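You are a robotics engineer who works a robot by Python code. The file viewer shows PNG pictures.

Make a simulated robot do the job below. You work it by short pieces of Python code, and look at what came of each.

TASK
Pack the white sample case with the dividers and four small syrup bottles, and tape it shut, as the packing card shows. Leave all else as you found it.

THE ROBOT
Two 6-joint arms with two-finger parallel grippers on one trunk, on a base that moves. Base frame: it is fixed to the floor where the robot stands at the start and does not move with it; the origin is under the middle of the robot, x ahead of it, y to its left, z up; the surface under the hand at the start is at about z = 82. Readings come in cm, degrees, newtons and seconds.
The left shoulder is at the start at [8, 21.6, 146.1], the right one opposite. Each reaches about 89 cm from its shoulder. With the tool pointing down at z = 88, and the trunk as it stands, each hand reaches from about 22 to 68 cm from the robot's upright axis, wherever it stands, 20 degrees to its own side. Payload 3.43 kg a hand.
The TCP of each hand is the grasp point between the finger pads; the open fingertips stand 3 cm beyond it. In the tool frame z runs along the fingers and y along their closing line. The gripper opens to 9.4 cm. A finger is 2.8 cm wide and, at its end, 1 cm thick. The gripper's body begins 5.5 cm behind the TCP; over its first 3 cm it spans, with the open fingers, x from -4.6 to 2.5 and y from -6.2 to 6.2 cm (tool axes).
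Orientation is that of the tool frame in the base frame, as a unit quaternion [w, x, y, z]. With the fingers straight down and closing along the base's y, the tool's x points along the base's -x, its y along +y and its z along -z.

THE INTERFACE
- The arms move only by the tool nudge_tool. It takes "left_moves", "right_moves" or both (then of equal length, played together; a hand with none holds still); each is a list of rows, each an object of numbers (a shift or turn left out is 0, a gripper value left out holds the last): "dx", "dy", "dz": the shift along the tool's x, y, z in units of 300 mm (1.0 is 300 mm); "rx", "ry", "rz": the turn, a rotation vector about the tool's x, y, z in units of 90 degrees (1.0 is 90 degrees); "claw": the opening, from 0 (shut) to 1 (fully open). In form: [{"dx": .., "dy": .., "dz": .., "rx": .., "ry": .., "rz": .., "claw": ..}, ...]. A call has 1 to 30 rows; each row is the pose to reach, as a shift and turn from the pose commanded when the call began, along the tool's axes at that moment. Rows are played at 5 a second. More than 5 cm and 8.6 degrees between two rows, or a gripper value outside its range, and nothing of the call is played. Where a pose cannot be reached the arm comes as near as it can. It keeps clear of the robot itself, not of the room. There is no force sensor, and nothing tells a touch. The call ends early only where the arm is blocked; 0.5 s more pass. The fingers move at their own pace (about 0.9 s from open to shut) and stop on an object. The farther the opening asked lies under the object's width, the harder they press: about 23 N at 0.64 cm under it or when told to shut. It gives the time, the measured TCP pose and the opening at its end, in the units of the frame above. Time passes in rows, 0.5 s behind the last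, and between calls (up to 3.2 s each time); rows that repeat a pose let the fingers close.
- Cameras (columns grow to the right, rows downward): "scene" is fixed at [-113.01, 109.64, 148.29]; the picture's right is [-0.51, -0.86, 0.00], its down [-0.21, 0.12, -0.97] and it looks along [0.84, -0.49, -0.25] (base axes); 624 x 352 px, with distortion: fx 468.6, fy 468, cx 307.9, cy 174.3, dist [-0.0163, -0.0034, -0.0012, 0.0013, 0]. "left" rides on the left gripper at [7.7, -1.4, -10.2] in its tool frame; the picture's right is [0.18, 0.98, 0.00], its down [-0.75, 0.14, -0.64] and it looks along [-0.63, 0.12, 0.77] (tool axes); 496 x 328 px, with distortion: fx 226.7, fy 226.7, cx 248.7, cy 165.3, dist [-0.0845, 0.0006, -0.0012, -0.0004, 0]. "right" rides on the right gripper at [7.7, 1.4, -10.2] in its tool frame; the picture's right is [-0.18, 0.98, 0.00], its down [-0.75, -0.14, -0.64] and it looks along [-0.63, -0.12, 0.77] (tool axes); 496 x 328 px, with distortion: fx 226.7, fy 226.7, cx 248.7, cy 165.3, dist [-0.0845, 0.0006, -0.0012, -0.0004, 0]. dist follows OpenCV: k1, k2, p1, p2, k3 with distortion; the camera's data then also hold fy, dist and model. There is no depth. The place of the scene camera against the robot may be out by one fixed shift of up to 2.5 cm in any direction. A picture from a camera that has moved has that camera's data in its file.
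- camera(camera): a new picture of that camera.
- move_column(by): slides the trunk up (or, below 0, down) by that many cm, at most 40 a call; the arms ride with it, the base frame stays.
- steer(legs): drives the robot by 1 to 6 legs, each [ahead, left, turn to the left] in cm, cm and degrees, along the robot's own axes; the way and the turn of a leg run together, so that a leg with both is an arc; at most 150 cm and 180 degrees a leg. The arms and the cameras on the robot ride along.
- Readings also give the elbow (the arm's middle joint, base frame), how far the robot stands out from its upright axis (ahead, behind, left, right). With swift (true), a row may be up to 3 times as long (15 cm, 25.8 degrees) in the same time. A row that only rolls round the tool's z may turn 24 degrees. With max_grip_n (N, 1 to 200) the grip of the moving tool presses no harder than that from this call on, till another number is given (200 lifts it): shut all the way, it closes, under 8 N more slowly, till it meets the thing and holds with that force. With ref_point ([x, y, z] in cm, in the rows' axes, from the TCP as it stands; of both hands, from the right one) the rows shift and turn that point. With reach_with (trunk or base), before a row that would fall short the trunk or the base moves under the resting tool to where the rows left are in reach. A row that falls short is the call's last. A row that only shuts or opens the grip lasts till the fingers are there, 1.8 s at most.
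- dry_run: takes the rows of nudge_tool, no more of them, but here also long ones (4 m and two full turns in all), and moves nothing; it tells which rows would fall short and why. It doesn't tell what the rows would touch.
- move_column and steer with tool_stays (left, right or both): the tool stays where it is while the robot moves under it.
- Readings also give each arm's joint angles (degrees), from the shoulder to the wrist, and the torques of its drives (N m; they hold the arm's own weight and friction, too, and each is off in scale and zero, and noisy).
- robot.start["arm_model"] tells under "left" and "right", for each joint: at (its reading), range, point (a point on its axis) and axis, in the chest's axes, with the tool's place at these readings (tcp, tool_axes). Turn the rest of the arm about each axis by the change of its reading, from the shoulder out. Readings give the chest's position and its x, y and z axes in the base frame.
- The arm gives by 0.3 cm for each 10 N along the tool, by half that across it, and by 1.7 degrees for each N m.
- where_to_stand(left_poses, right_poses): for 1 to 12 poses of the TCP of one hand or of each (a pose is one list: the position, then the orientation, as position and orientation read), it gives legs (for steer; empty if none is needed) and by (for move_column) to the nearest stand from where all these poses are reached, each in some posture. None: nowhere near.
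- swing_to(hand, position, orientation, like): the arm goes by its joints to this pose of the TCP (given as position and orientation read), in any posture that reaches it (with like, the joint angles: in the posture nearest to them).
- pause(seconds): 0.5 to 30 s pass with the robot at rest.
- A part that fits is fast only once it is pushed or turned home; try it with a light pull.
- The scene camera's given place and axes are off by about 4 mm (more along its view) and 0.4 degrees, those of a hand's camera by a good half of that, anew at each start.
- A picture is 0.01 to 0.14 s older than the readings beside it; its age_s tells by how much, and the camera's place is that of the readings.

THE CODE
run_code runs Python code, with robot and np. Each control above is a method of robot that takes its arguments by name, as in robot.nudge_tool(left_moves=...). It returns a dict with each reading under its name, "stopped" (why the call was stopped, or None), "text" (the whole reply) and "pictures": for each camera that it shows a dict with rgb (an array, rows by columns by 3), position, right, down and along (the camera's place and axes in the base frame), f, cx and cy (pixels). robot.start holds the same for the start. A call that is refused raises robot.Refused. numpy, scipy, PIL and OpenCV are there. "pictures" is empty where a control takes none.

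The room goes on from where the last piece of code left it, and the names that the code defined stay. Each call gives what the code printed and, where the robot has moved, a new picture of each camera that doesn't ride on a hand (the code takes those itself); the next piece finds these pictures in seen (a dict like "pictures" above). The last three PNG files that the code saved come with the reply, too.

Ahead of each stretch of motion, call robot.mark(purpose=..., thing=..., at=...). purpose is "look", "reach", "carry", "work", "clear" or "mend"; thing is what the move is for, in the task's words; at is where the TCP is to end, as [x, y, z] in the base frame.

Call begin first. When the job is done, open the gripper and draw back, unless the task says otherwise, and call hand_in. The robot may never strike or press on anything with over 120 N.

Request:
begin()

```text
The code runs in /workdir/runs/start0.
time: 0.0
left_position: [51.8, 35.75, 102.18]
left_orientation: [0.001, 0.0, 1.0, 0.0]
left_finger_gap: 9.42
left_joint angles: [18.0, 19.2, 0.0, 95.3, 0.0, -114.5, -18.0]
left_joint torques: [0.64, 17.95, -0.86, 7.68, -0.32, -0.24, -0.2]
left_elbow: [22.31, 26.24, 112.99]
right_position: [60.27, -7.01, 102.26]
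right_orientation: [-0.001, 0.0, 1.0, 0.001]
right_finger_gap: 9.4
right_joint angles: [-15.4, 32.5, 0.0, 73.8, 0.0, -106.3, 15.4]
right_joint torques: [-1.04, 18.77, -0.9, 7.37, -0.37, 0.13, 0.16]
right_elbow: [29.87, -15.67, 117.52]
trunk travel left (down, up): [-79.2, 4.8]
robot x, y, heading: [0.24, 0.02, 0.1]
stands out: [64.9, 33.2, 41.9, 30.4]
chest position: [0.06, -0.16, 146.06]
chest axes: [[1.0, 0.0, -0.0003], [0.0, 1.0, -0.0001], [0.0003, 0.0001, 1.0]]
at 0 s; pictures: scene
```

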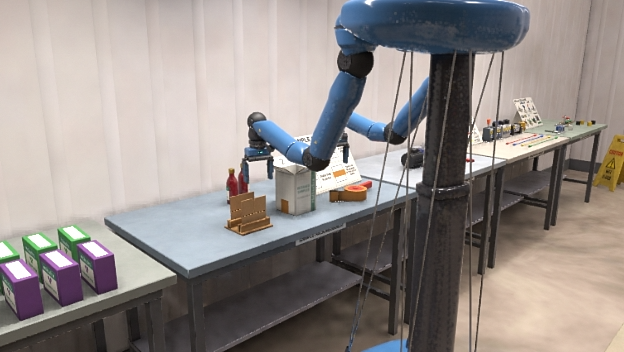

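```python
from PIL import Image
import cv2, json
print(robot.start.keys())
print(robot.start['arm_model'])
def save(p,name,s=2):
    im=Image.fromarray(p['rgb']); im=im.resize((im.width*s,im.height*s),Image.LANCZOS); im.save(name)
L=robot.camera(camera='left'); R=robot.camera(camera='right')
print(L['text'])
pl=L['pictures']['left']; pr=R['pictures']['right']
print({k:v for k,v in pl.items() if k!='rgb'})
save(pl,'l.png',3); save(pr,'r.png',3)
ps=robot.start['pictures']['scene']
im=Image.fromarray(ps['rgb']).crop((200,110,420,260)).resize((1320,900),Image.LANCZOS); im.save('s.png')
```

```text
dict_keys(['stopped', 'text', 'time', 'left_position', 'left_orientation', 'left_finger_gap', 'left_joint angles', 'left_joint torques', 'left_elbow', 'right_position', 'right_orientation', 'right_finger_gap', 'right_joint angles', 'right_joint torques', 'right_elbow', 'trunk travel left (down, up)', 'robot x, y, heading', 'stands out', 'chest position', 'chest axes', 'pictures', 'arm_model'])
{'left': {'at': [17.96, 19.17, 0.0, 95.29, 0.0, -114.46, -17.96], 'range': [[-107.0, 107.0], [-66.0, 124.0], [0.0, 0.0], [2.0, 147.0], [-164.0, 164.0], [-115.0, 115.0], [-172.0, 172.0]], 'point': [[7.96, 21.55, 10.21], [7.96, 21.55, 0.02], [11.36, 22.65, -10.24], [22.62, 26.3, -32.99], [32.87, 29.63, -32.15], [51.57, 35.69, -23.2], [51.57, 35.69, -30.2]], 'axis': [[-0.0003, -0.0001, 1.0], [0.3083, -0.9513, 0.0], [0.0, 0.0, 0.0], [0.3083, -0.9513, 0.0], [-0.8658, -0.2806, -0.4143], [0.3083, -0.9513, 0.0], [-0.0003, -0.0001, 1.0]], 'slides': [False, False, False, False, False, False, False], 'tcp': [51.58, 35.69, -43.7], 'tool_axes': [[-1.0, 0.0, -0.0003], [0.0, 1.0, 0.0001], [0.0003, 0.0001, -1.0]]}, 'right': {'at': [-15.44, 32.5, 0.0, 73.76, 0.0, -106.26, 15.43], 'range': [[-107.0, 107.0], [-66.0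, 124.0], [0.0, 0.0], [2.0, 147.0], [-164.0, 164.0], [-115.0, 115.0], [-172.0, 172.0]], 'point': [[7.96, -21.57, 10.21], [7.96, -21.57, 0.02], [13.59, -20.02, -9.15], [29.75, -15.56, -28.55], [40.15, -12.68, -29.26], [60.13, -7.16, -23.21], [60.13, -7.16, -30.21]], 'axis': [[0.0003, 0.0001, -1.0], [0.2662, -0.9639, 0.0], [0.0, 0.0, 0.0], [0.2662, -0.9639, 0.0], [0.9253, 0.2556, 0.2802], [0.2662, -0.9639, 0.0001], [0.0003, 0.0, -1.0]], 'slides': [False, False, False, False, False, False, False], 'tcp': [60.13, -7.16, -43.71], 'tool_axes': [[-1.0, -0.0001, -0.0003], [-0.0001, 1.0, 0.0], [0.0003, 0.0, -1.0]]}}
taken
{'position': array([ 44.09,  34.43, 112.43]), 'right': array([-0.1832,  0.9831, -0.0023]), 'down': array([0.7535, 0.1419, 0.6419]), 'along': array([ 0.6314,  0.1159, -0.7667]), 'f': 226.7, 'cx': 248.7, 'cy': 165.3, 'fy': 226.7, 'dist': array([-0.0845,  0.0006, -0.0012, -0.0004,  0.    ]), 'model': 'radial', 'age_s': 0.038}
at 0 s; pictures: l.png, r.png, s.png
```

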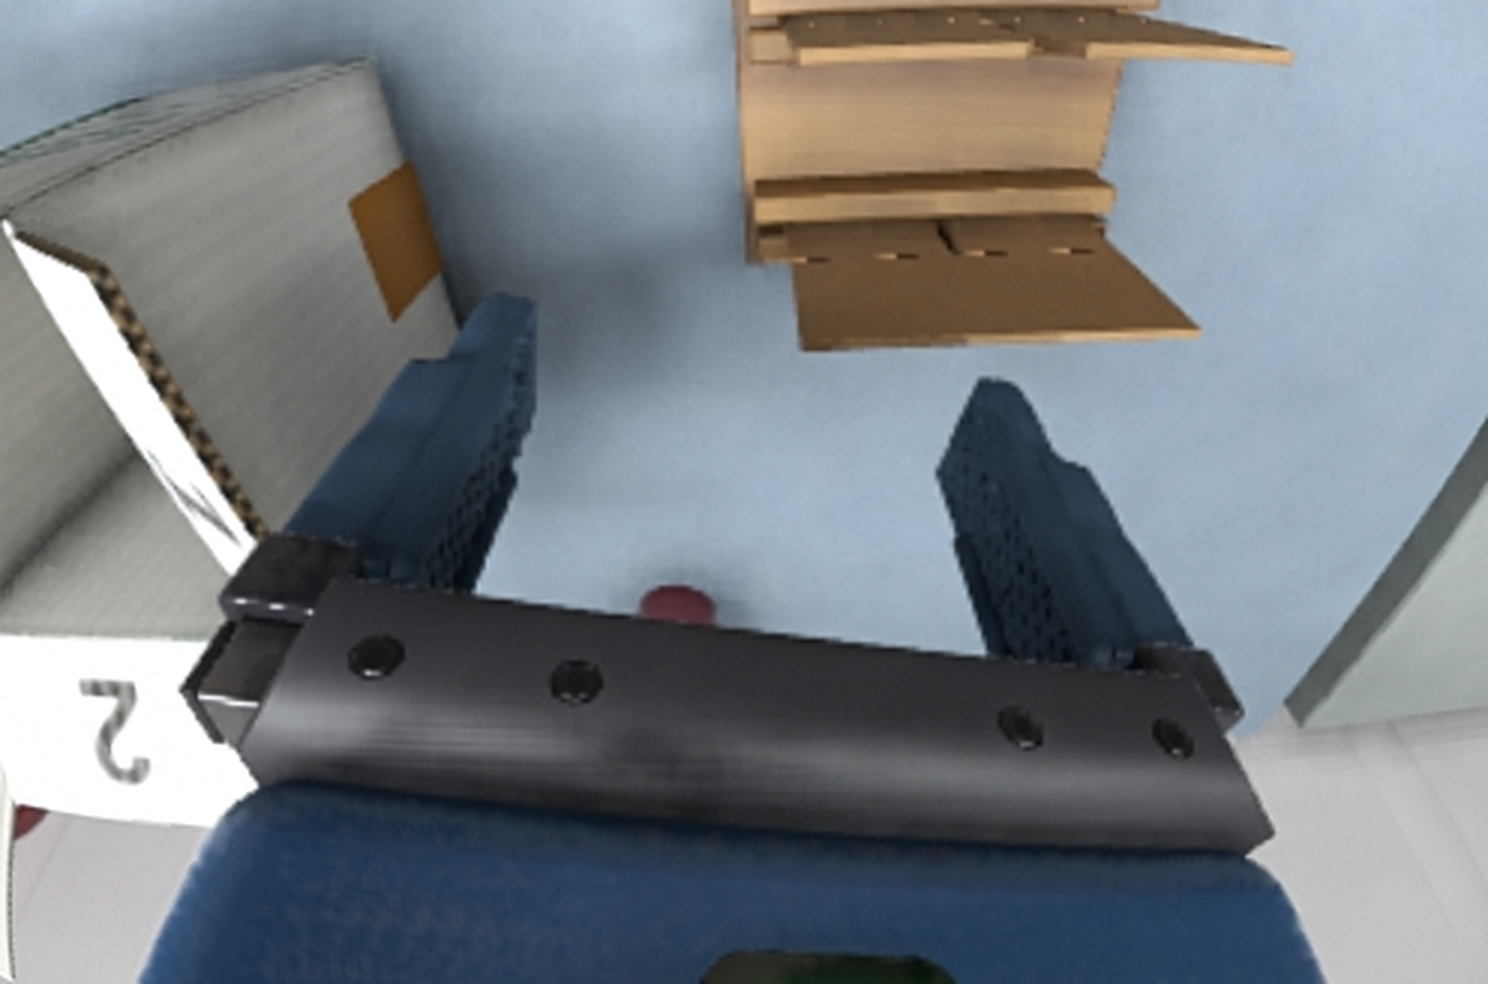

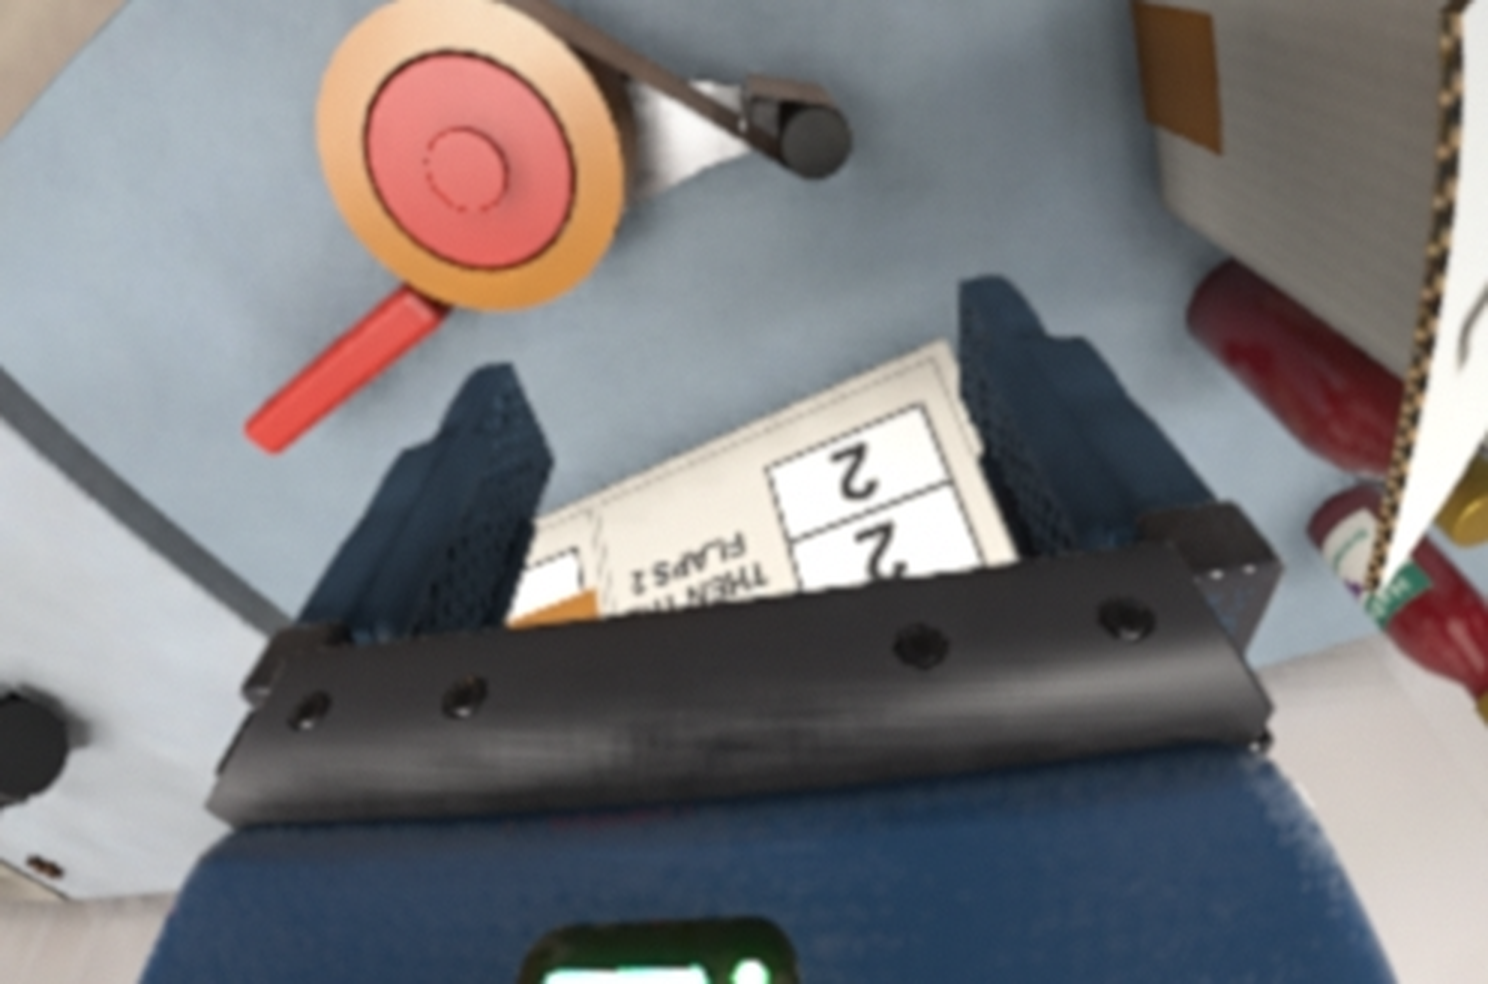

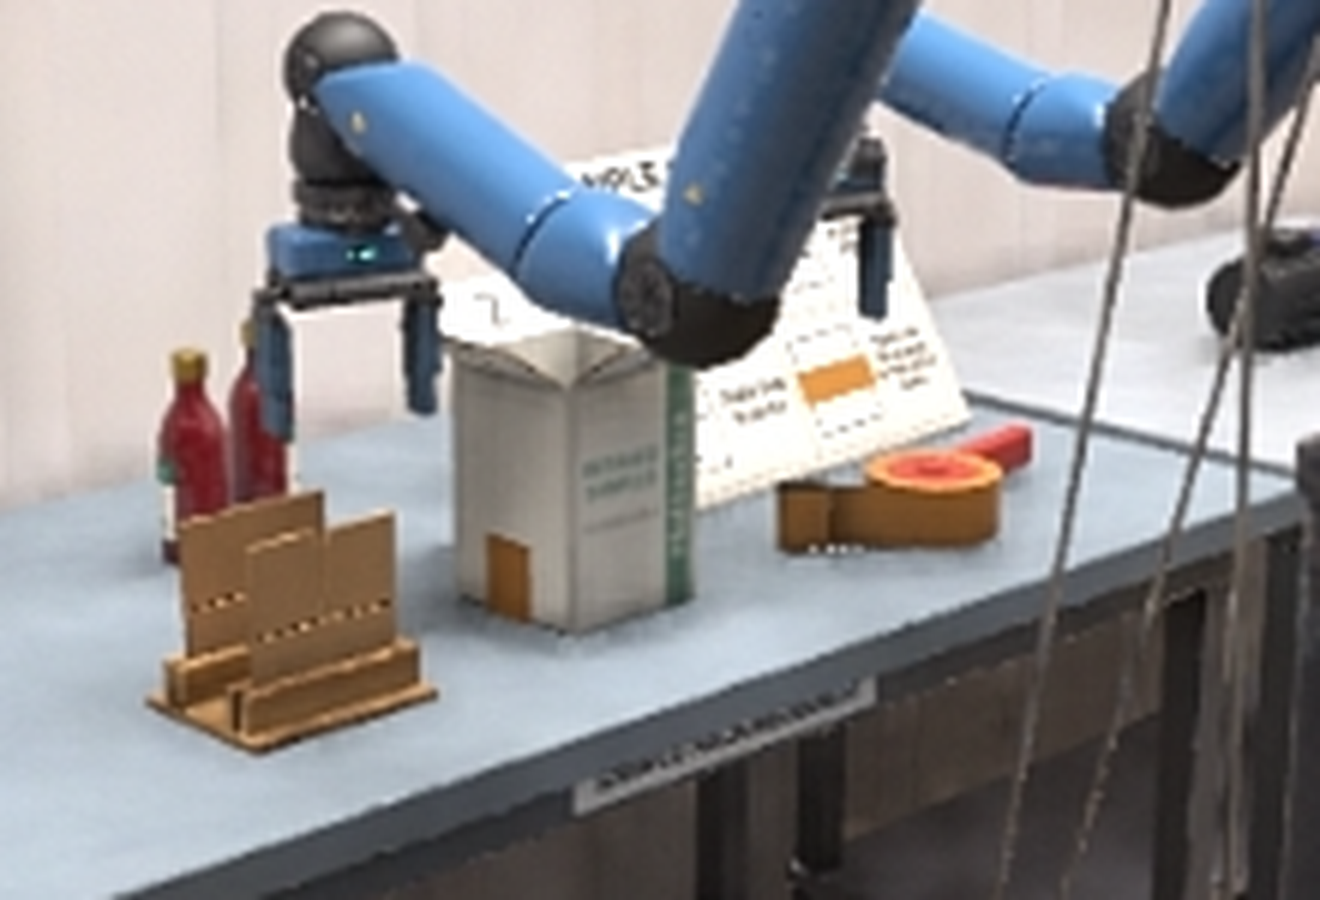

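```python
from scipy.spatial.transform import Rotation as Rot, Slerp
np.set_printoptions(precision=2,suppress=True,linewidth=160)
def K(p): return np.array([[p['f'],0,p['cx']],[0,p.get('fy',p['f']),p['cy']],[0,0,1.]])
def Rc(p): return np.array([p['right'],p['down'],p['along']],float)
def ray(p,u,v):
    n=cv2.undistortPointsIter(np.array([[[u,v]]],float),K(p),np.array(p['dist'],float),None,None,(3,100,1e-9))[0,0]
    d=Rc(p).T@np.array([n[0],n[1],1.]); return np.array(p['position'],float),d/np.linalg.norm(d)
def onz(p,u,v,z):
    o,d=ray(p,u,v); return o+d*(z-o[2])/d[2]
def onplane(p,u,v,P0,n):
    o,d=ray(p,u,v); n=np.array(n,float); return o+d*((np.array(P0)-o)@n)/(d@n)
def proj(p,P):
    P=np.atleast_2d(np.array(P,float)); c=(P-np.array(p['position']))@Rc(p).T
    uv,_=cv2.projectPoints(c,np.zeros(3),np.zeros(3),K(p),np.array(p['dist'],float)); return uv[:,0,:]
def tri(*obs):
    A=np.zeros((3,3));b=np.zeros(3);rs=[]
    for p,u,v in obs:
        o,d=ray(p,u,v);M=np.eye(3)-np.outer(d,d);A+=M;b+=M@o;rs.append((o,M))
    X=np.linalg.solve(A,b); return X,np.array([np.linalg.norm(M@(X-o)) for o,M in rs])
def crop(p,box,name,s=6,grid=10,pts=None,lines=None):
    from PIL import ImageDraw
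    x0,y0,x1,y1=box
    im=Image.fromarray(p['rgb']).crop(box).resize(((x1-x0)*s,(y1-y0)*s),Image.BICUBIC)
    d=ImageDraw.Draw(im)
    T=lambda u,v:((u+.5-x0)*s,(v+.5-y0)*s)
    if grid:
        for u in range((x0//grid+1)*grid,x1,grid):
            X,_=T(u,0); d.line([(X,0),(X,8)],fill=(255,255,0)); d.text((X+2,8),str(u),fill=(255,0,0))
        for v in range((y0//grid+1)*grid,y1,grid):
            _,Y=T(0,v); d.line([(0,Y),(8,Y)],fill=(255,255,0)); d.text((10,Y-5),str(v),fill=(255,0,0))
    if pts is not None:
        for u,v in proj(p,pts):
            X,Y=T(u,v); d.ellipse([X-3,Y-3,X+3,Y+3],outline=(0,255,0))
    if lines is not None:
        for a,b in lines:
            q=proj(p,np.linspace(a,b,12)); d.line([T(*w) for w in q],fill=(0,255,0),width=1)
    im.save(name)
print({k:v for k,v in ps.items() if k!='rgb'})
S=lambda X,Y:(200+X/6-.5,110+Y/6-.5)
for n,xy in dict(card1=(695,510),card2=(970,415),boxnear=(572,632),boxl=(460,600),boxr=(695,597),rack1=(148,702),rack2=(255,750),rack3=(437,695),bottle=(190,565),gun1=(785,552),gun2=(990,540),tableedge=(120,898),te2=(1300,478)).items():
    print(n,onz(ps,*S(*xy),82))
T3=lambda X,Y:(X/3-.5,Y/3-.5)
for n,xy in dict(boxc=(375,60),rack=(748,262),bot=(678,600)).items(): print(n,onz(pl,*T3(*xy),82))
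for n,xy in dict(boxc=(1165,205),card=(945,342),card2=(535,520),bot=(1215,290),bot2=(1340,510)).items(): print(n,onz(pr,*T3(*xy),82))
for n,xy in dict(roll=(470,155),roller=(815,140),h=(262,440)).items(): print(n,onz(pr,*T3(*xy),87))
```

```text
{'position': array([-113.01,  109.64,  148.29]), 'right': array([-0.51, -0.86,  0.  ]), 'down': array([-0.21,  0.12, -0.97]), 'along': array([ 0.84, -0.49, -0.25]), 'f': 468.6, 'cx': 307.9, 'cy': 174.3, 'fy': 468.0, 'dist': array([-0.02, -0.  , -0.  ,  0.  ,  0.  ]), 'model': 'radial', 'age_s': 0.102}
card1 [75.8  -5.51 82.  ]
card2 [ 89.08 -43.38  82.  ]
boxnear [54.26 17.9  82.  ]
boxl [64.76 21.58 82.  ]
boxr [56.56  6.2  82.  ]
rack1 [56.1  49.19 82.  ]
rack2 [44.44 46.39 82.  ]
rack3 [47.58 31.94 82.  ]
bottle [82.84 35.72 82.  ]
gun1 [62.48 -5.63 82.  ]
gun2 [ 56.89 -21.34  82.  ]
tableedge [27.35 61.66 82.  ]
te2 [ 57.74 -54.91  82.  ]
boxc [49.65 20.35 82.  ]
rack [55.39 36.49 82.  ]
bot [78.84 36.09 82.  ]
boxc [64.36 10.98 82.  ]
card [69.58  0.97 82.  ]
card2 [ 77.02 -23.47  82.  ]
bot [68.94 14.26 82.  ]
bot2 [85.76 26.77 82.  ]
roll [ 56.26 -16.42  87.  ]
roller [58.16 -4.46 87.  ]
h [ 65.77 -31.82  87.  ]
at 0 s; pictures: none, as the robot has not moved
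```

```python
def q2R(q): return Rot.from_quat([q[1],q[2],q[3],q[0]])
def R2q(r):
    x,y,z,w=r.as_quat(); return [float(w),float(x),float(y),float(z)]
DOWN=q2R([0,0,1,0])
def ori(yaw=0,tilt=0,side=0):
    # yaw about base z, tilt: fingers swing forward, side: fingers swing to the left
    return Rot.from_euler('z',yaw,degrees=True)*Rot.from_euler('y',-tilt,degrees=True)*Rot.from_euler('x',side,degrees=True)*DOWN
last=robot.start
cmd={}
def sync(r,hands=('left','right')):
    for h in hands: cmd[h]=[np.array(r[h+'_position'],float),q2R(r[h+'_orientation'])]
sync(last)
def rows_for(h,poses):
    p0,R0=cmd[h]; rows=[]
    for p,R_,c in poses:
        d=R0.inv().apply(np.array(p,float)-p0)/30.; rv=(R0.inv()*R_).as_rotvec(degrees=True)/90.
        row=dict(dx=float(d[0]),dy=float(d[1]),dz=float(d[2]),rx=float(rv[0]),ry=float(rv[1]),rz=float(rv[2]))
        if c is not None: row['claw']=float(c)
        rows.append(row)
    return rows
def path(h,wps,step=4.0,rstep=7.5,start=None):
    # wps: (pos, R or None, claw or None[, step])
    p0,R0=start if start is not None else cmd[h]; out=[]
    for w in wps:
        p=np.array(w[0],float) if w[0] is not None else p0; R1=w[1] if len(w)>1 and w[1] is not None else R0; c=w[2] if len(w)>2 else None
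        st=w[3] if len(w)>3 else step
        rv=(R0.inv()*R1).as_rotvec(); n=max(1,int(np.ceil(max(np.linalg.norm(p-p0)/st,np.degrees(np.linalg.norm(rv))/rstep)-1e-6)))
        for i in range(1,n+1):
            t=i/n; out.append((p0+(p-p0)*t,R0*Rot.from_rotvec(rv*t),c))
        p0,R0=p,R1
    return out
def show(r,hands=('left','right')):
    print('t',r['time'],'stopped',r['stopped'])
    for h in hands:
        e=np.array(r[h+'_position'])-cmd[h][0]; er=(q2R(r[h+'_orientation'])*cmd[h][1].inv()).as_rotvec(degrees=True)
        print(h,r[h+'_position'],'gap',r[h+'_finger_gap'],'err',e,er,'\n   q',r[h+'_joint angles'],'tq',r[h+'_joint torques'])
def play(left=None,right=None,quiet=False,**kw):
    global last
    P={'left':left,'right':right}; P={h:list(v) for h,v in P.items() if v}
    n=max(len(v) for v in P.values())
    for h in P: P[h]+= [(P[h][-1][0],P[h][-1][1],None)]*(n-len(P[h]))
    for i in range(0,n,30):
        a={h+'_moves':rows_for(h,v[i:i+30]) for h,v in P.items()}
        r=robot.nudge_tool(**a,**kw); last=r
        for h,v in P.items(): cmd[h]=[np.array(v[i:i+30][-1][0],float),v[i:i+30][-1][1]]
        if r['stopped']:
            show(r,P.keys()); print(r['text']); sync(r,P.keys()); return r
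    if not quiet: show(r,P.keys())
    return r
def dry(h,wps):
    poses=[(w[0],w[1],None) for w in wps]
    r=robot.dry_run(**{h+'_moves':rows_for(h,poses)}); print(r['text']); return r
pics={}
def cam(h,name=None,s=3,rot=True):
    p=robot.camera(camera=h)['pictures'][h]
    if name:
        pics[name]=p
        im=Image.fromarray(p['rgb']); im=im.resize((im.width*s,im.height*s),Image.BICUBIC)
        if rot and h!='scene': im=im.rotate(180)
        im.save(name+'.png')
    return p
pics['l0']=pl;pics['r0']=pr;pics['s0']=ps
tgt=[57,-24,113]; Rt=ori(10,36)
dry('right',[(tgt,Rt)])
robot.mark(purpose='look',thing='packing card',at=tgt)
r=play(right=path('right',[(tgt,Rt)]))
cam('right','r1')
```

```text
every row is in reach
t 1.9 stopped None
right [56.93, -24.21, 113.26] gap 9.4 err [-0.07 -0.21  0.26] [-0.15 -0.37 -0.17] 
   q [7.3, 11.9, 0.0, 120.0, 10.1, -96.7, -13.0] tq [-1.44, 12.4, -0.8, 6.9, -0.33, 0.7, 0.21]
at 2 s; pictures: scene, r1.png
```

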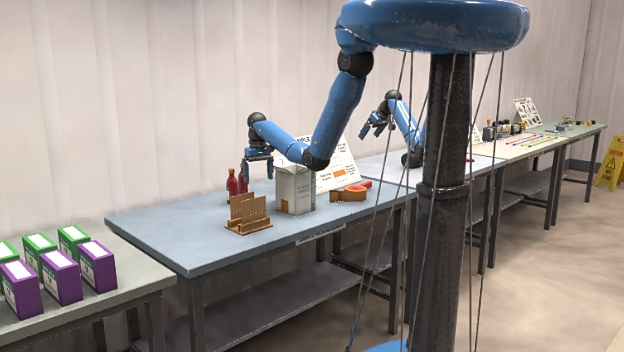

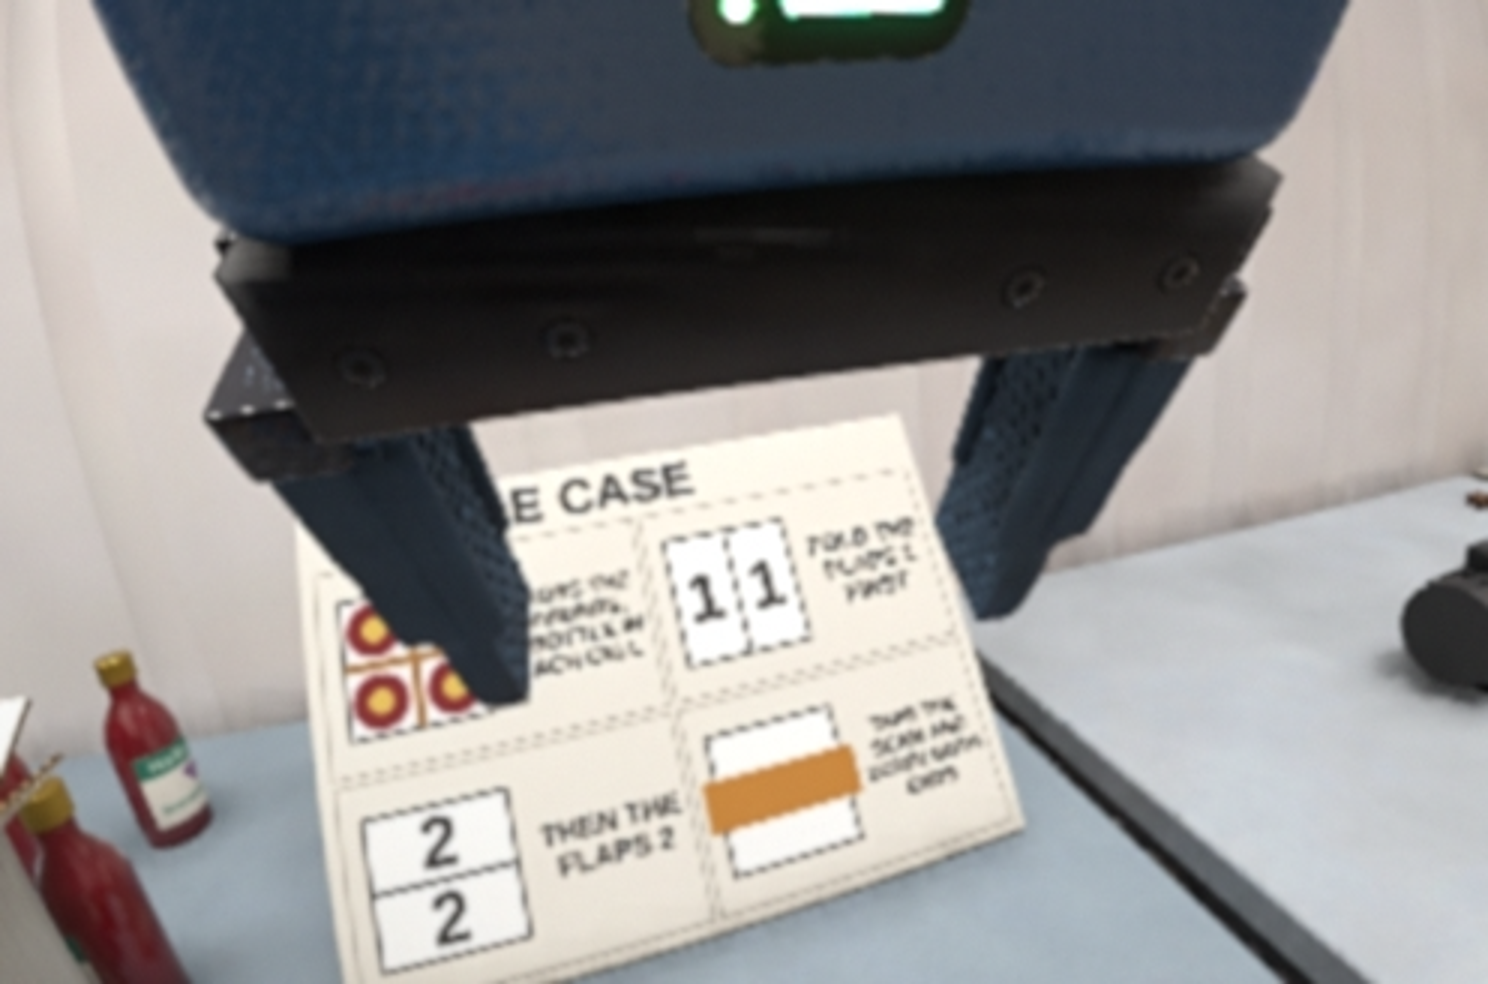

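```python
def avg(h,n=6):
    ps_=[robot.camera(camera=h)['pictures'][h] for _ in range(n)]
    p=dict(ps_[-1]); p['rgb']=np.mean([q['rgb'].astype(float) for q in ps_],0).round().astype(np.uint8); return p
p=avg('right'); pics['r1']=p
im=Image.fromarray(p['rgb']).rotate(180).crop((90,130,350,328)).resize((1560,1188),Image.LANCZOS); im.save('a.png')
p=avg('scene',8); pics['s1']=p
crop(p,(215,115,385,245),'b.png',s=8)
print(p['right'].tolist(),p['down'].tolist(),p['along'].tolist(),p['dist'].tolist())
```

```text
[-0.5065, -0.8623, 0.0] [-0.2117, 0.1244, -0.9694] [0.8359, -0.491, -0.2456] [-0.0163, -0.0034, -0.0012, 0.0013, 0.0]
at 2 s; pictures: a.png, b.png
```

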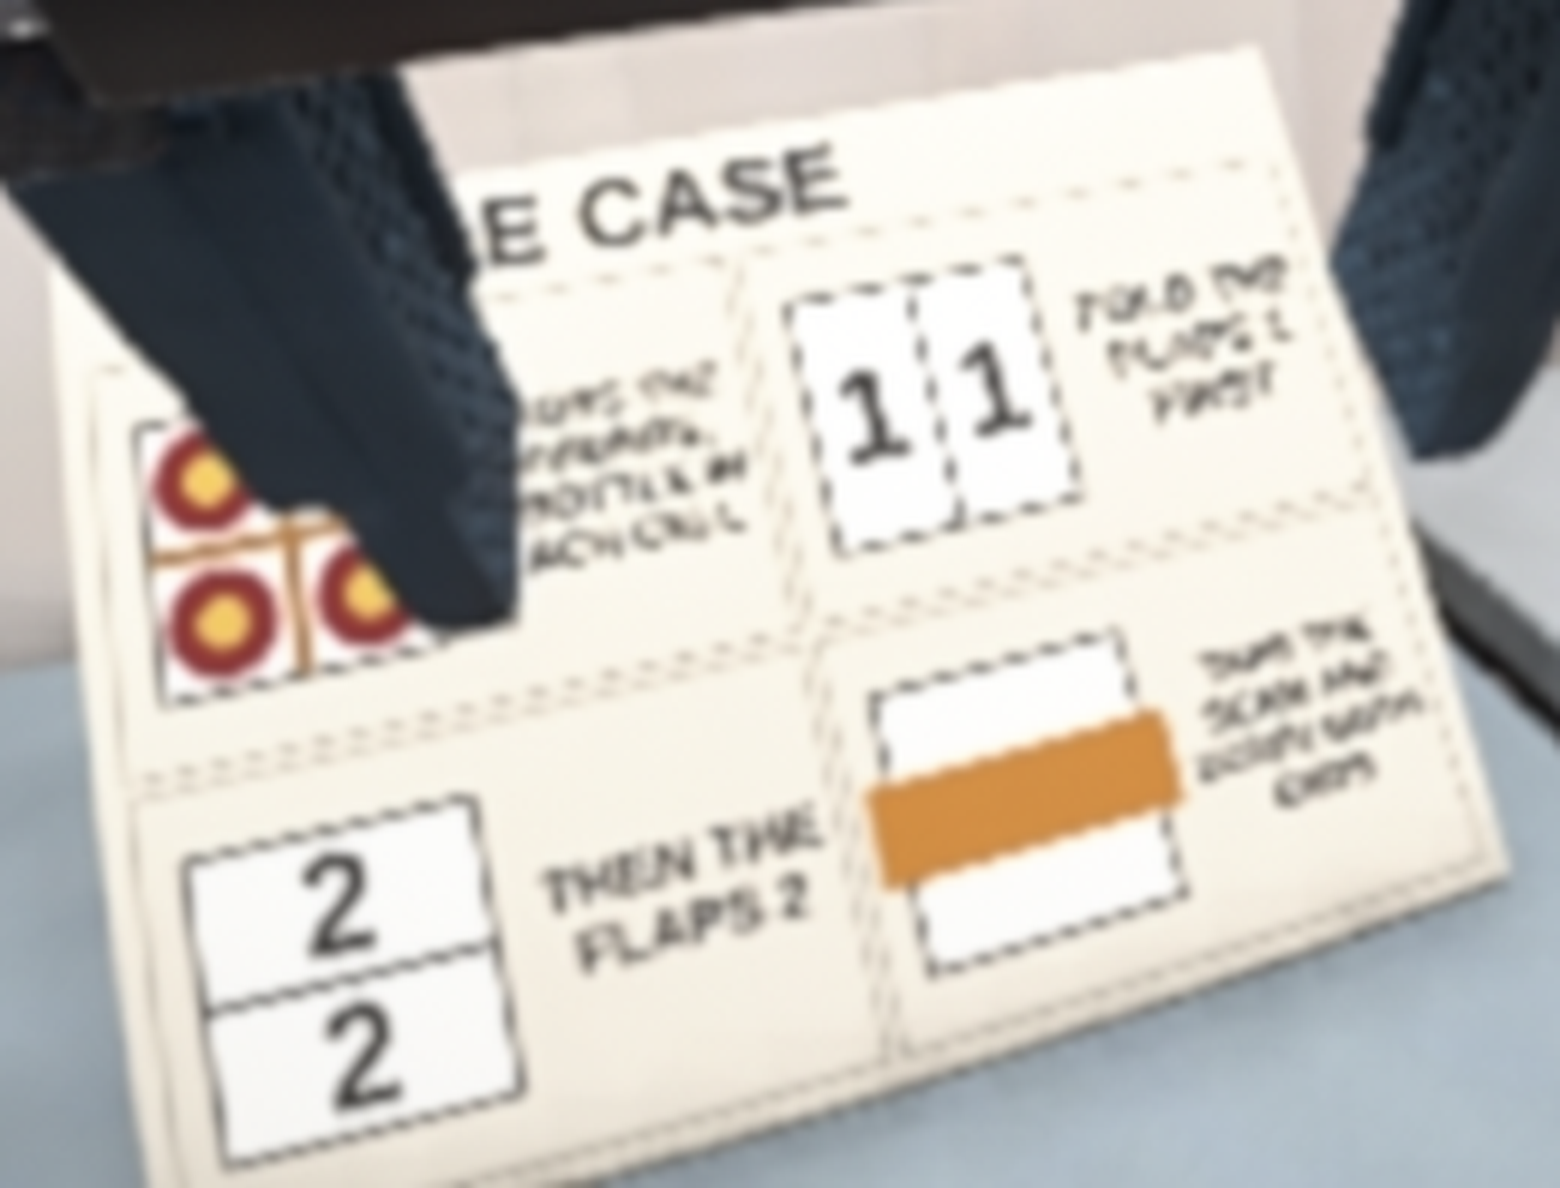

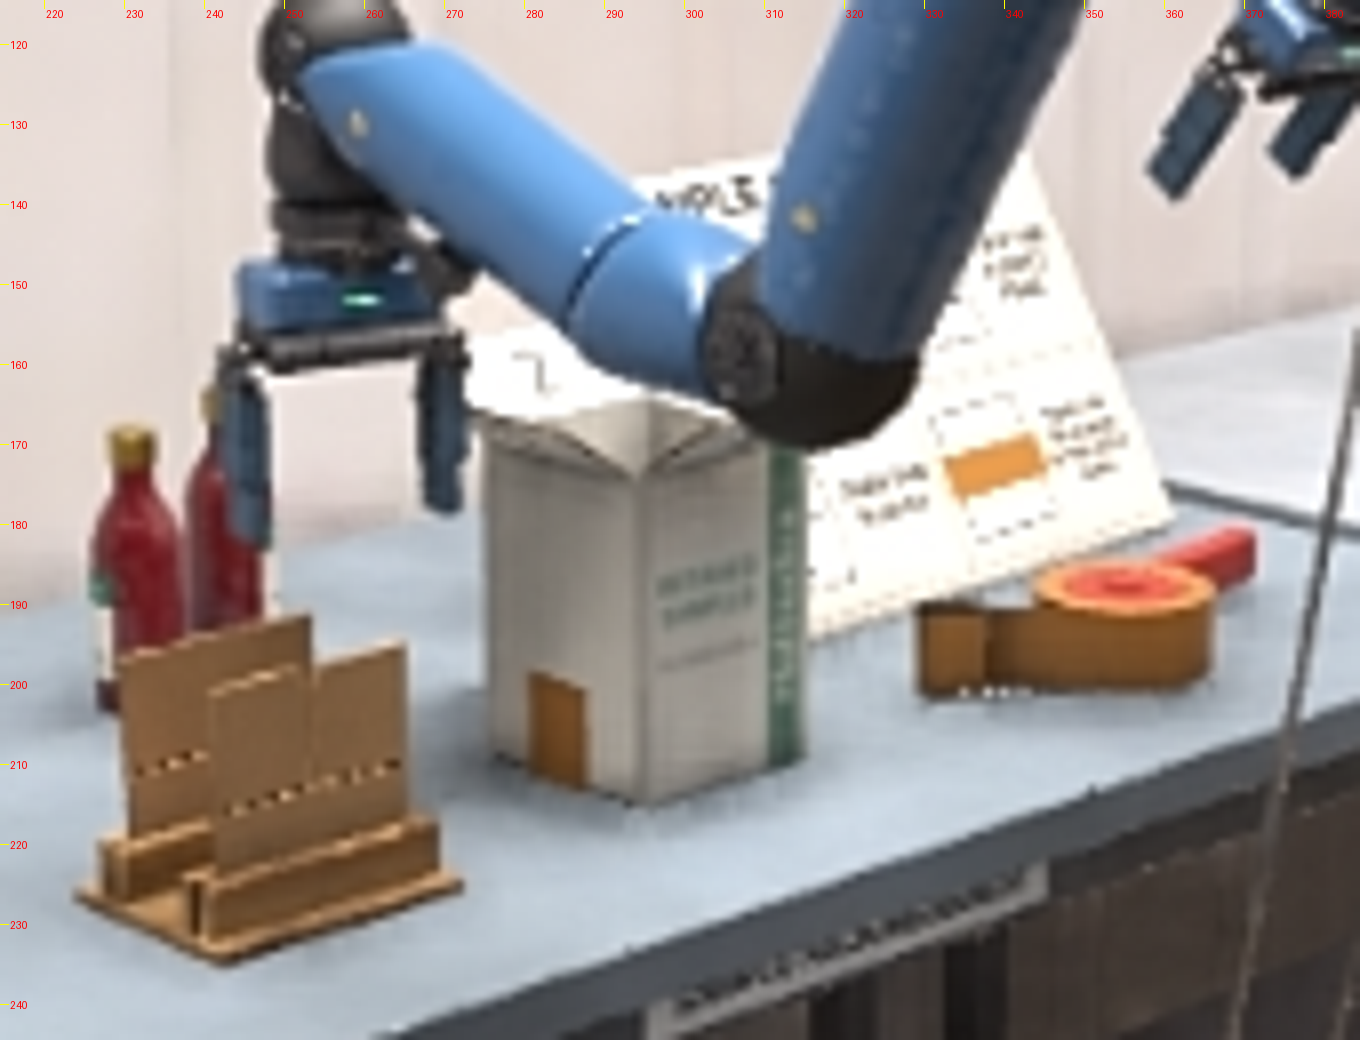

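```python
from scipy.optimize import least_squares
AM=robot.start['arm_model']
def fk(h,q,full=False):
    m=AM[h]; R_=np.eye(3); t=np.zeros(3); pts=[]
    for i in range(7):
        ax=np.array(m['axis'][i]); P=np.array(m['point'][i])
        pts.append(R_@P+t)
        if np.linalg.norm(ax)<.5: continue
        Ri=Rot.from_rotvec(ax/np.linalg.norm(ax)*np.radians(q[i]-m['at'][i])).as_matrix()
        t=t+R_@(P-Ri@P); R_=R_@Ri
    T=R_@np.array(m['tcp'])+t; A=R_@np.array(m['tool_axes']).T
    return (T,A,pts) if full else (T,A)
def ik(h,p,R_,chest=None,q0=None,yaw=0):
    chest=np.array(last['chest position'] if chest is None else chest,float)
    Rb=Rot.from_euler('z',yaw,degrees=True)
    p=Rb.inv().apply(np.array(p,float)-chest); M=(Rb.inv()*R_).as_matrix(); m=AM[h]
    idx=[0,1,3,4,5,6]; lo=np.array([m['range'][i][0] for i in idx]); hi=np.array([m['range'][i][1] for i in idx])
    def mk(x): q=np.zeros(7); q[idx]=x; return q
    def f(x):
        T,A=fk(h,mk(x)); return np.r_[T-p,Rot.from_matrix(A@M.T).as_rotvec()*30]
    q0=np.array(last[h+'_joint angles'] if q0 is None else q0,float)
    s=least_squares(f,np.clip(q0[idx],lo+.1,hi-.1),bounds=(lo,hi))
    return mk(s.x),np.linalg.norm(s.fun)
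T,A=fk('right',last['right_joint angles']); print(T+last['chest position'],last['right_position'],last['chest position'])
for dz in (0,4.8):
  for tilt in (0,15,30):
    print('dz',dz,'tilt',tilt)
    for z in (95,102,108,114,120,126):
        ok=[x for x in range(40,96,2) if ik('left',[x,21.6,z],ori(0,tilt),chest=[0,0,146.1+dz])[1]<.05]
        print('  z',z,(min(ok),max(ok)) if ok else None)
```

```text
[ 56.93 -24.36 113.32] [56.93, -24.21, 113.26] [0.09, -0.13, 146.06]
dz 0 tilt 0
  z 95 (40, 68)
  z 102 (54, 72)
  z 108 (62, 74)
  z 114 (68, 74)
  z 120 (72, 76)
  z 126 (74, 76)
dz 0 tilt 15
  z 95 (40, 74)
  z 102 (40, 76)
  z 108 (46, 78)
  z 114 (62, 80)
  z 120 (68, 80)
  z 126 (72, 80)
dz 0 tilt 30
  z 95 (40, 76)
  z 102 (40, 80)
  z 108 (40, 82)
  z 114 (42, 84)
  z 120 (58, 86)
  z 126 (66, 86)
dz 4.8 tilt 0
  z 95 (40, 66)
  z 102 (40, 70)
  z 108 (56, 72)
  z 114 (64, 74)
  z 120 (70, 74)
  z 126 (72, 76)
dz 4.8 tilt 15
  z 95 (40, 70)
  z 102 (40, 74)
  z 108 (40, 76)
  z 114 (52, 78)
  z 120 (64, 80)
  z 126 (70, 80)
dz 4.8 tilt 30
  z 95 (40, 74)
  z 102 (40, 78)
  z 108 (40, 80)
  z 114 (40, 82)
  z 120 (42, 84)
  z 126 (60, 86)
at 2 s; pictures: none, as the robot has not moved
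```

```python
robot.mark(purpose='look',thing='sample case and syrup bottles',at=[58,12,119])
r=robot.move_column(by=4.7); last=r
for h in cmd: cmd[h][0]=cmd[h][0]+[0,0,4.7]
show(r); print(r['chest position'],r['trunk travel left (down, up)'])
pics['l1']=cam('left','l1')
for tgt,Rt in (([58,12,119],ori(25,5)),([58,12,119],ori(25,10)),([60,13,119],ori(25,5))):
    print(ik('right',tgt,Rt))
```

```text
t 3.0 stopped None
left [51.71, 35.74, 106.92] gap 9.42 err [-0.09 -0.01  0.04] [0.   0.11 0.  ] 
   q [18.0, 19.2, 0.0, 95.4, 0.0, -114.6, -18.0] tq [0.43, 18.35, -0.9, 7.92, -0.31, -0.34, -0.15]
right [56.96, -24.12, 117.71] gap 9.4 err [-0.04 -0.12  0.01] [-0.16 -0.27 -0.17] 
   q [7.2, 11.9, 0.0, 120.0, 10.0, -96.8, -12.9] tq [-1.16, 12.83, -0.63, 7.09, -0.2, 0.72, 0.19]
[0.08, 0.07, 150.75] [-83.9, 0.1]
(array([ -34.11,   45.63,    0.  ,   71.79,   -0.84, -112.5 ,    8.75]), np.float64(8.720372995021362e-14))
(array([ -34.4 ,   42.59,    0.  ,   77.25,   -1.72, -109.98,    8.67]), np.float64(4.235461189049595e-14))
(array([ -33.84,   49.64,    0.  ,   63.89,   -0.8 , -108.61,    8.54]), np.float64(7.1478390144968215e-12))
at 3 s; pictures: scene, l1.png
```

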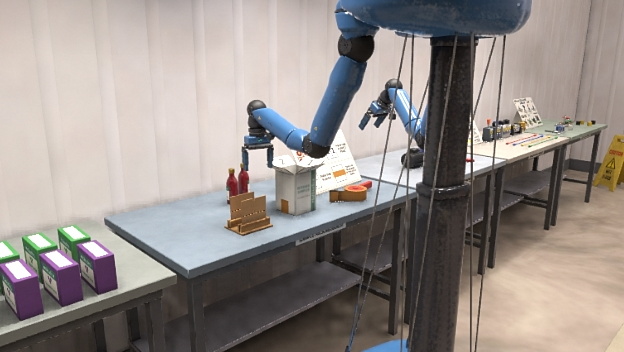

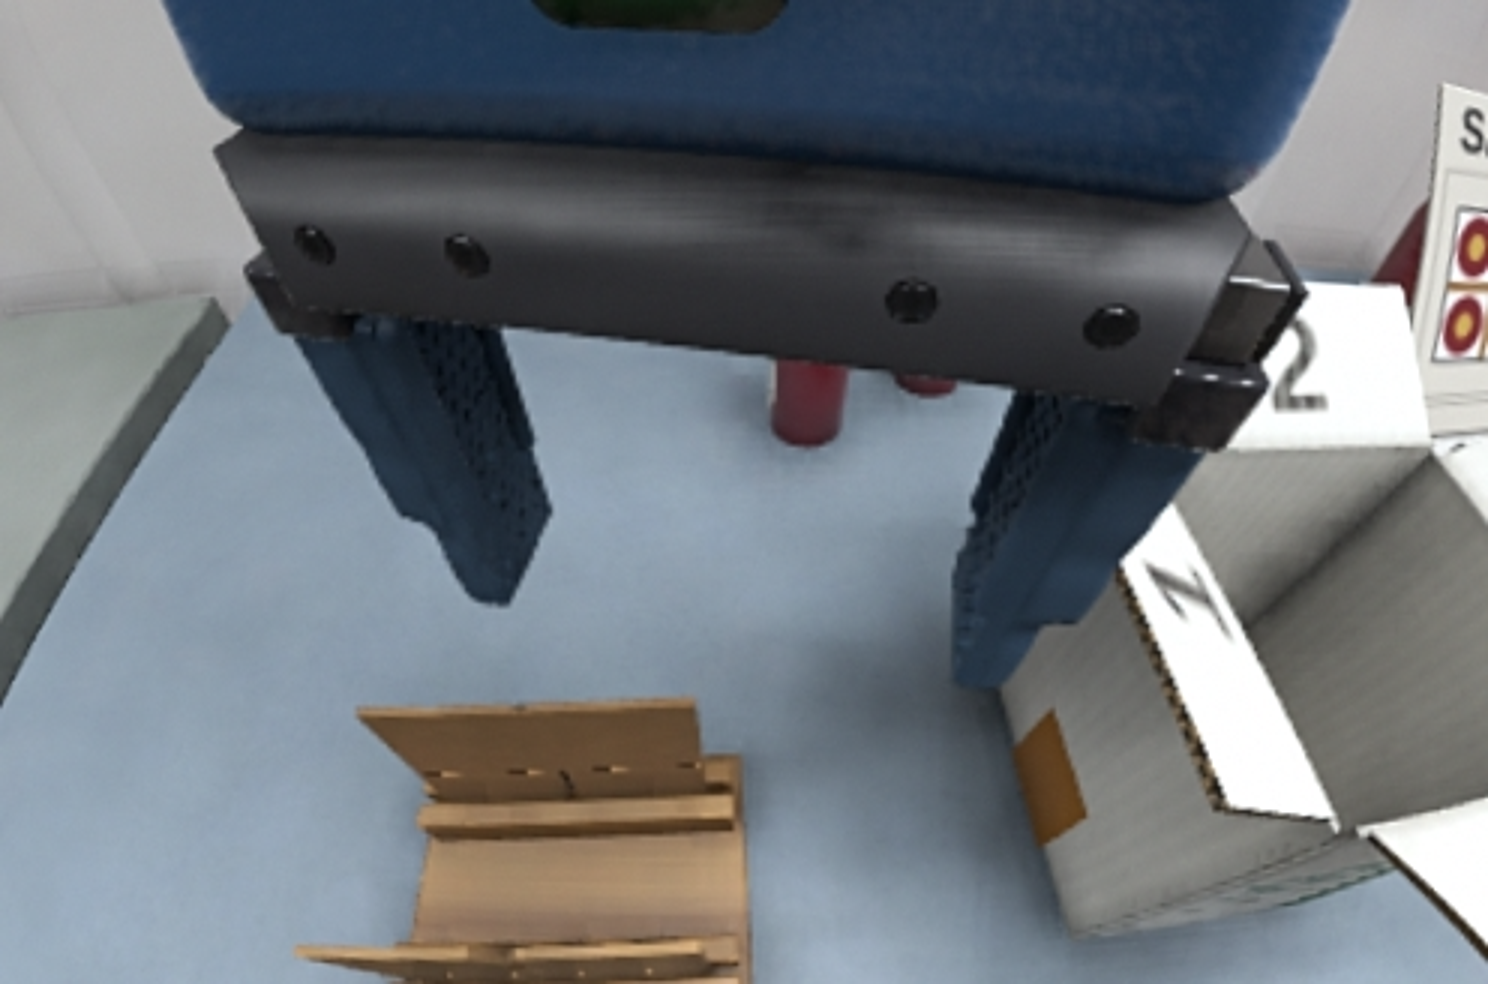

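```python
robot.mark(purpose='look',thing='sample case and syrup bottles',at=[60,13,119])
r=play(right=path('right',[([59,-6,118.5],ori(17,18))]))
pics['r2']=avg('right',3); Image.fromarray(pics['r2']['rgb']).resize((1488,984),Image.BICUBIC).rotate(180).save('r2.png')
r=play(right=path('right',[([60,13,119],ori(25,3))]))
pics['r3']=avg('right',3); Image.fromarray(pics['r3']['rgb']).resize((1488,984),Image.BICUBIC).rotate(180).save('r3.png')
```

```text
t 5.2 stopped None
right [58.98, -5.93, 118.72] gap 9.4 err [-0.02  0.07  0.22] [-0.07 -0.27 -0.14] 
   q [-17.0, 28.0, 0.0, 102.5, -0.1, -112.3, 0.1] tq [-1.34, 17.21, -0.79, 6.46, -0.46, 0.44, 0.17]
t 7.4 stopped None
right [59.8, 12.83, 119.02] gap 9.4 err [-0.2  -0.17  0.02] [-0.37 -0.25 -0.17] 
   q [-33.8, 50.7, 0.0, 62.4, -0.8, -110.1, 8.7] tq [-1.0, 22.2, -0.88, 7.24, -0.43, 0.16, 0.15]
at 7 s; pictures: scene, r2.png, r3.png
```

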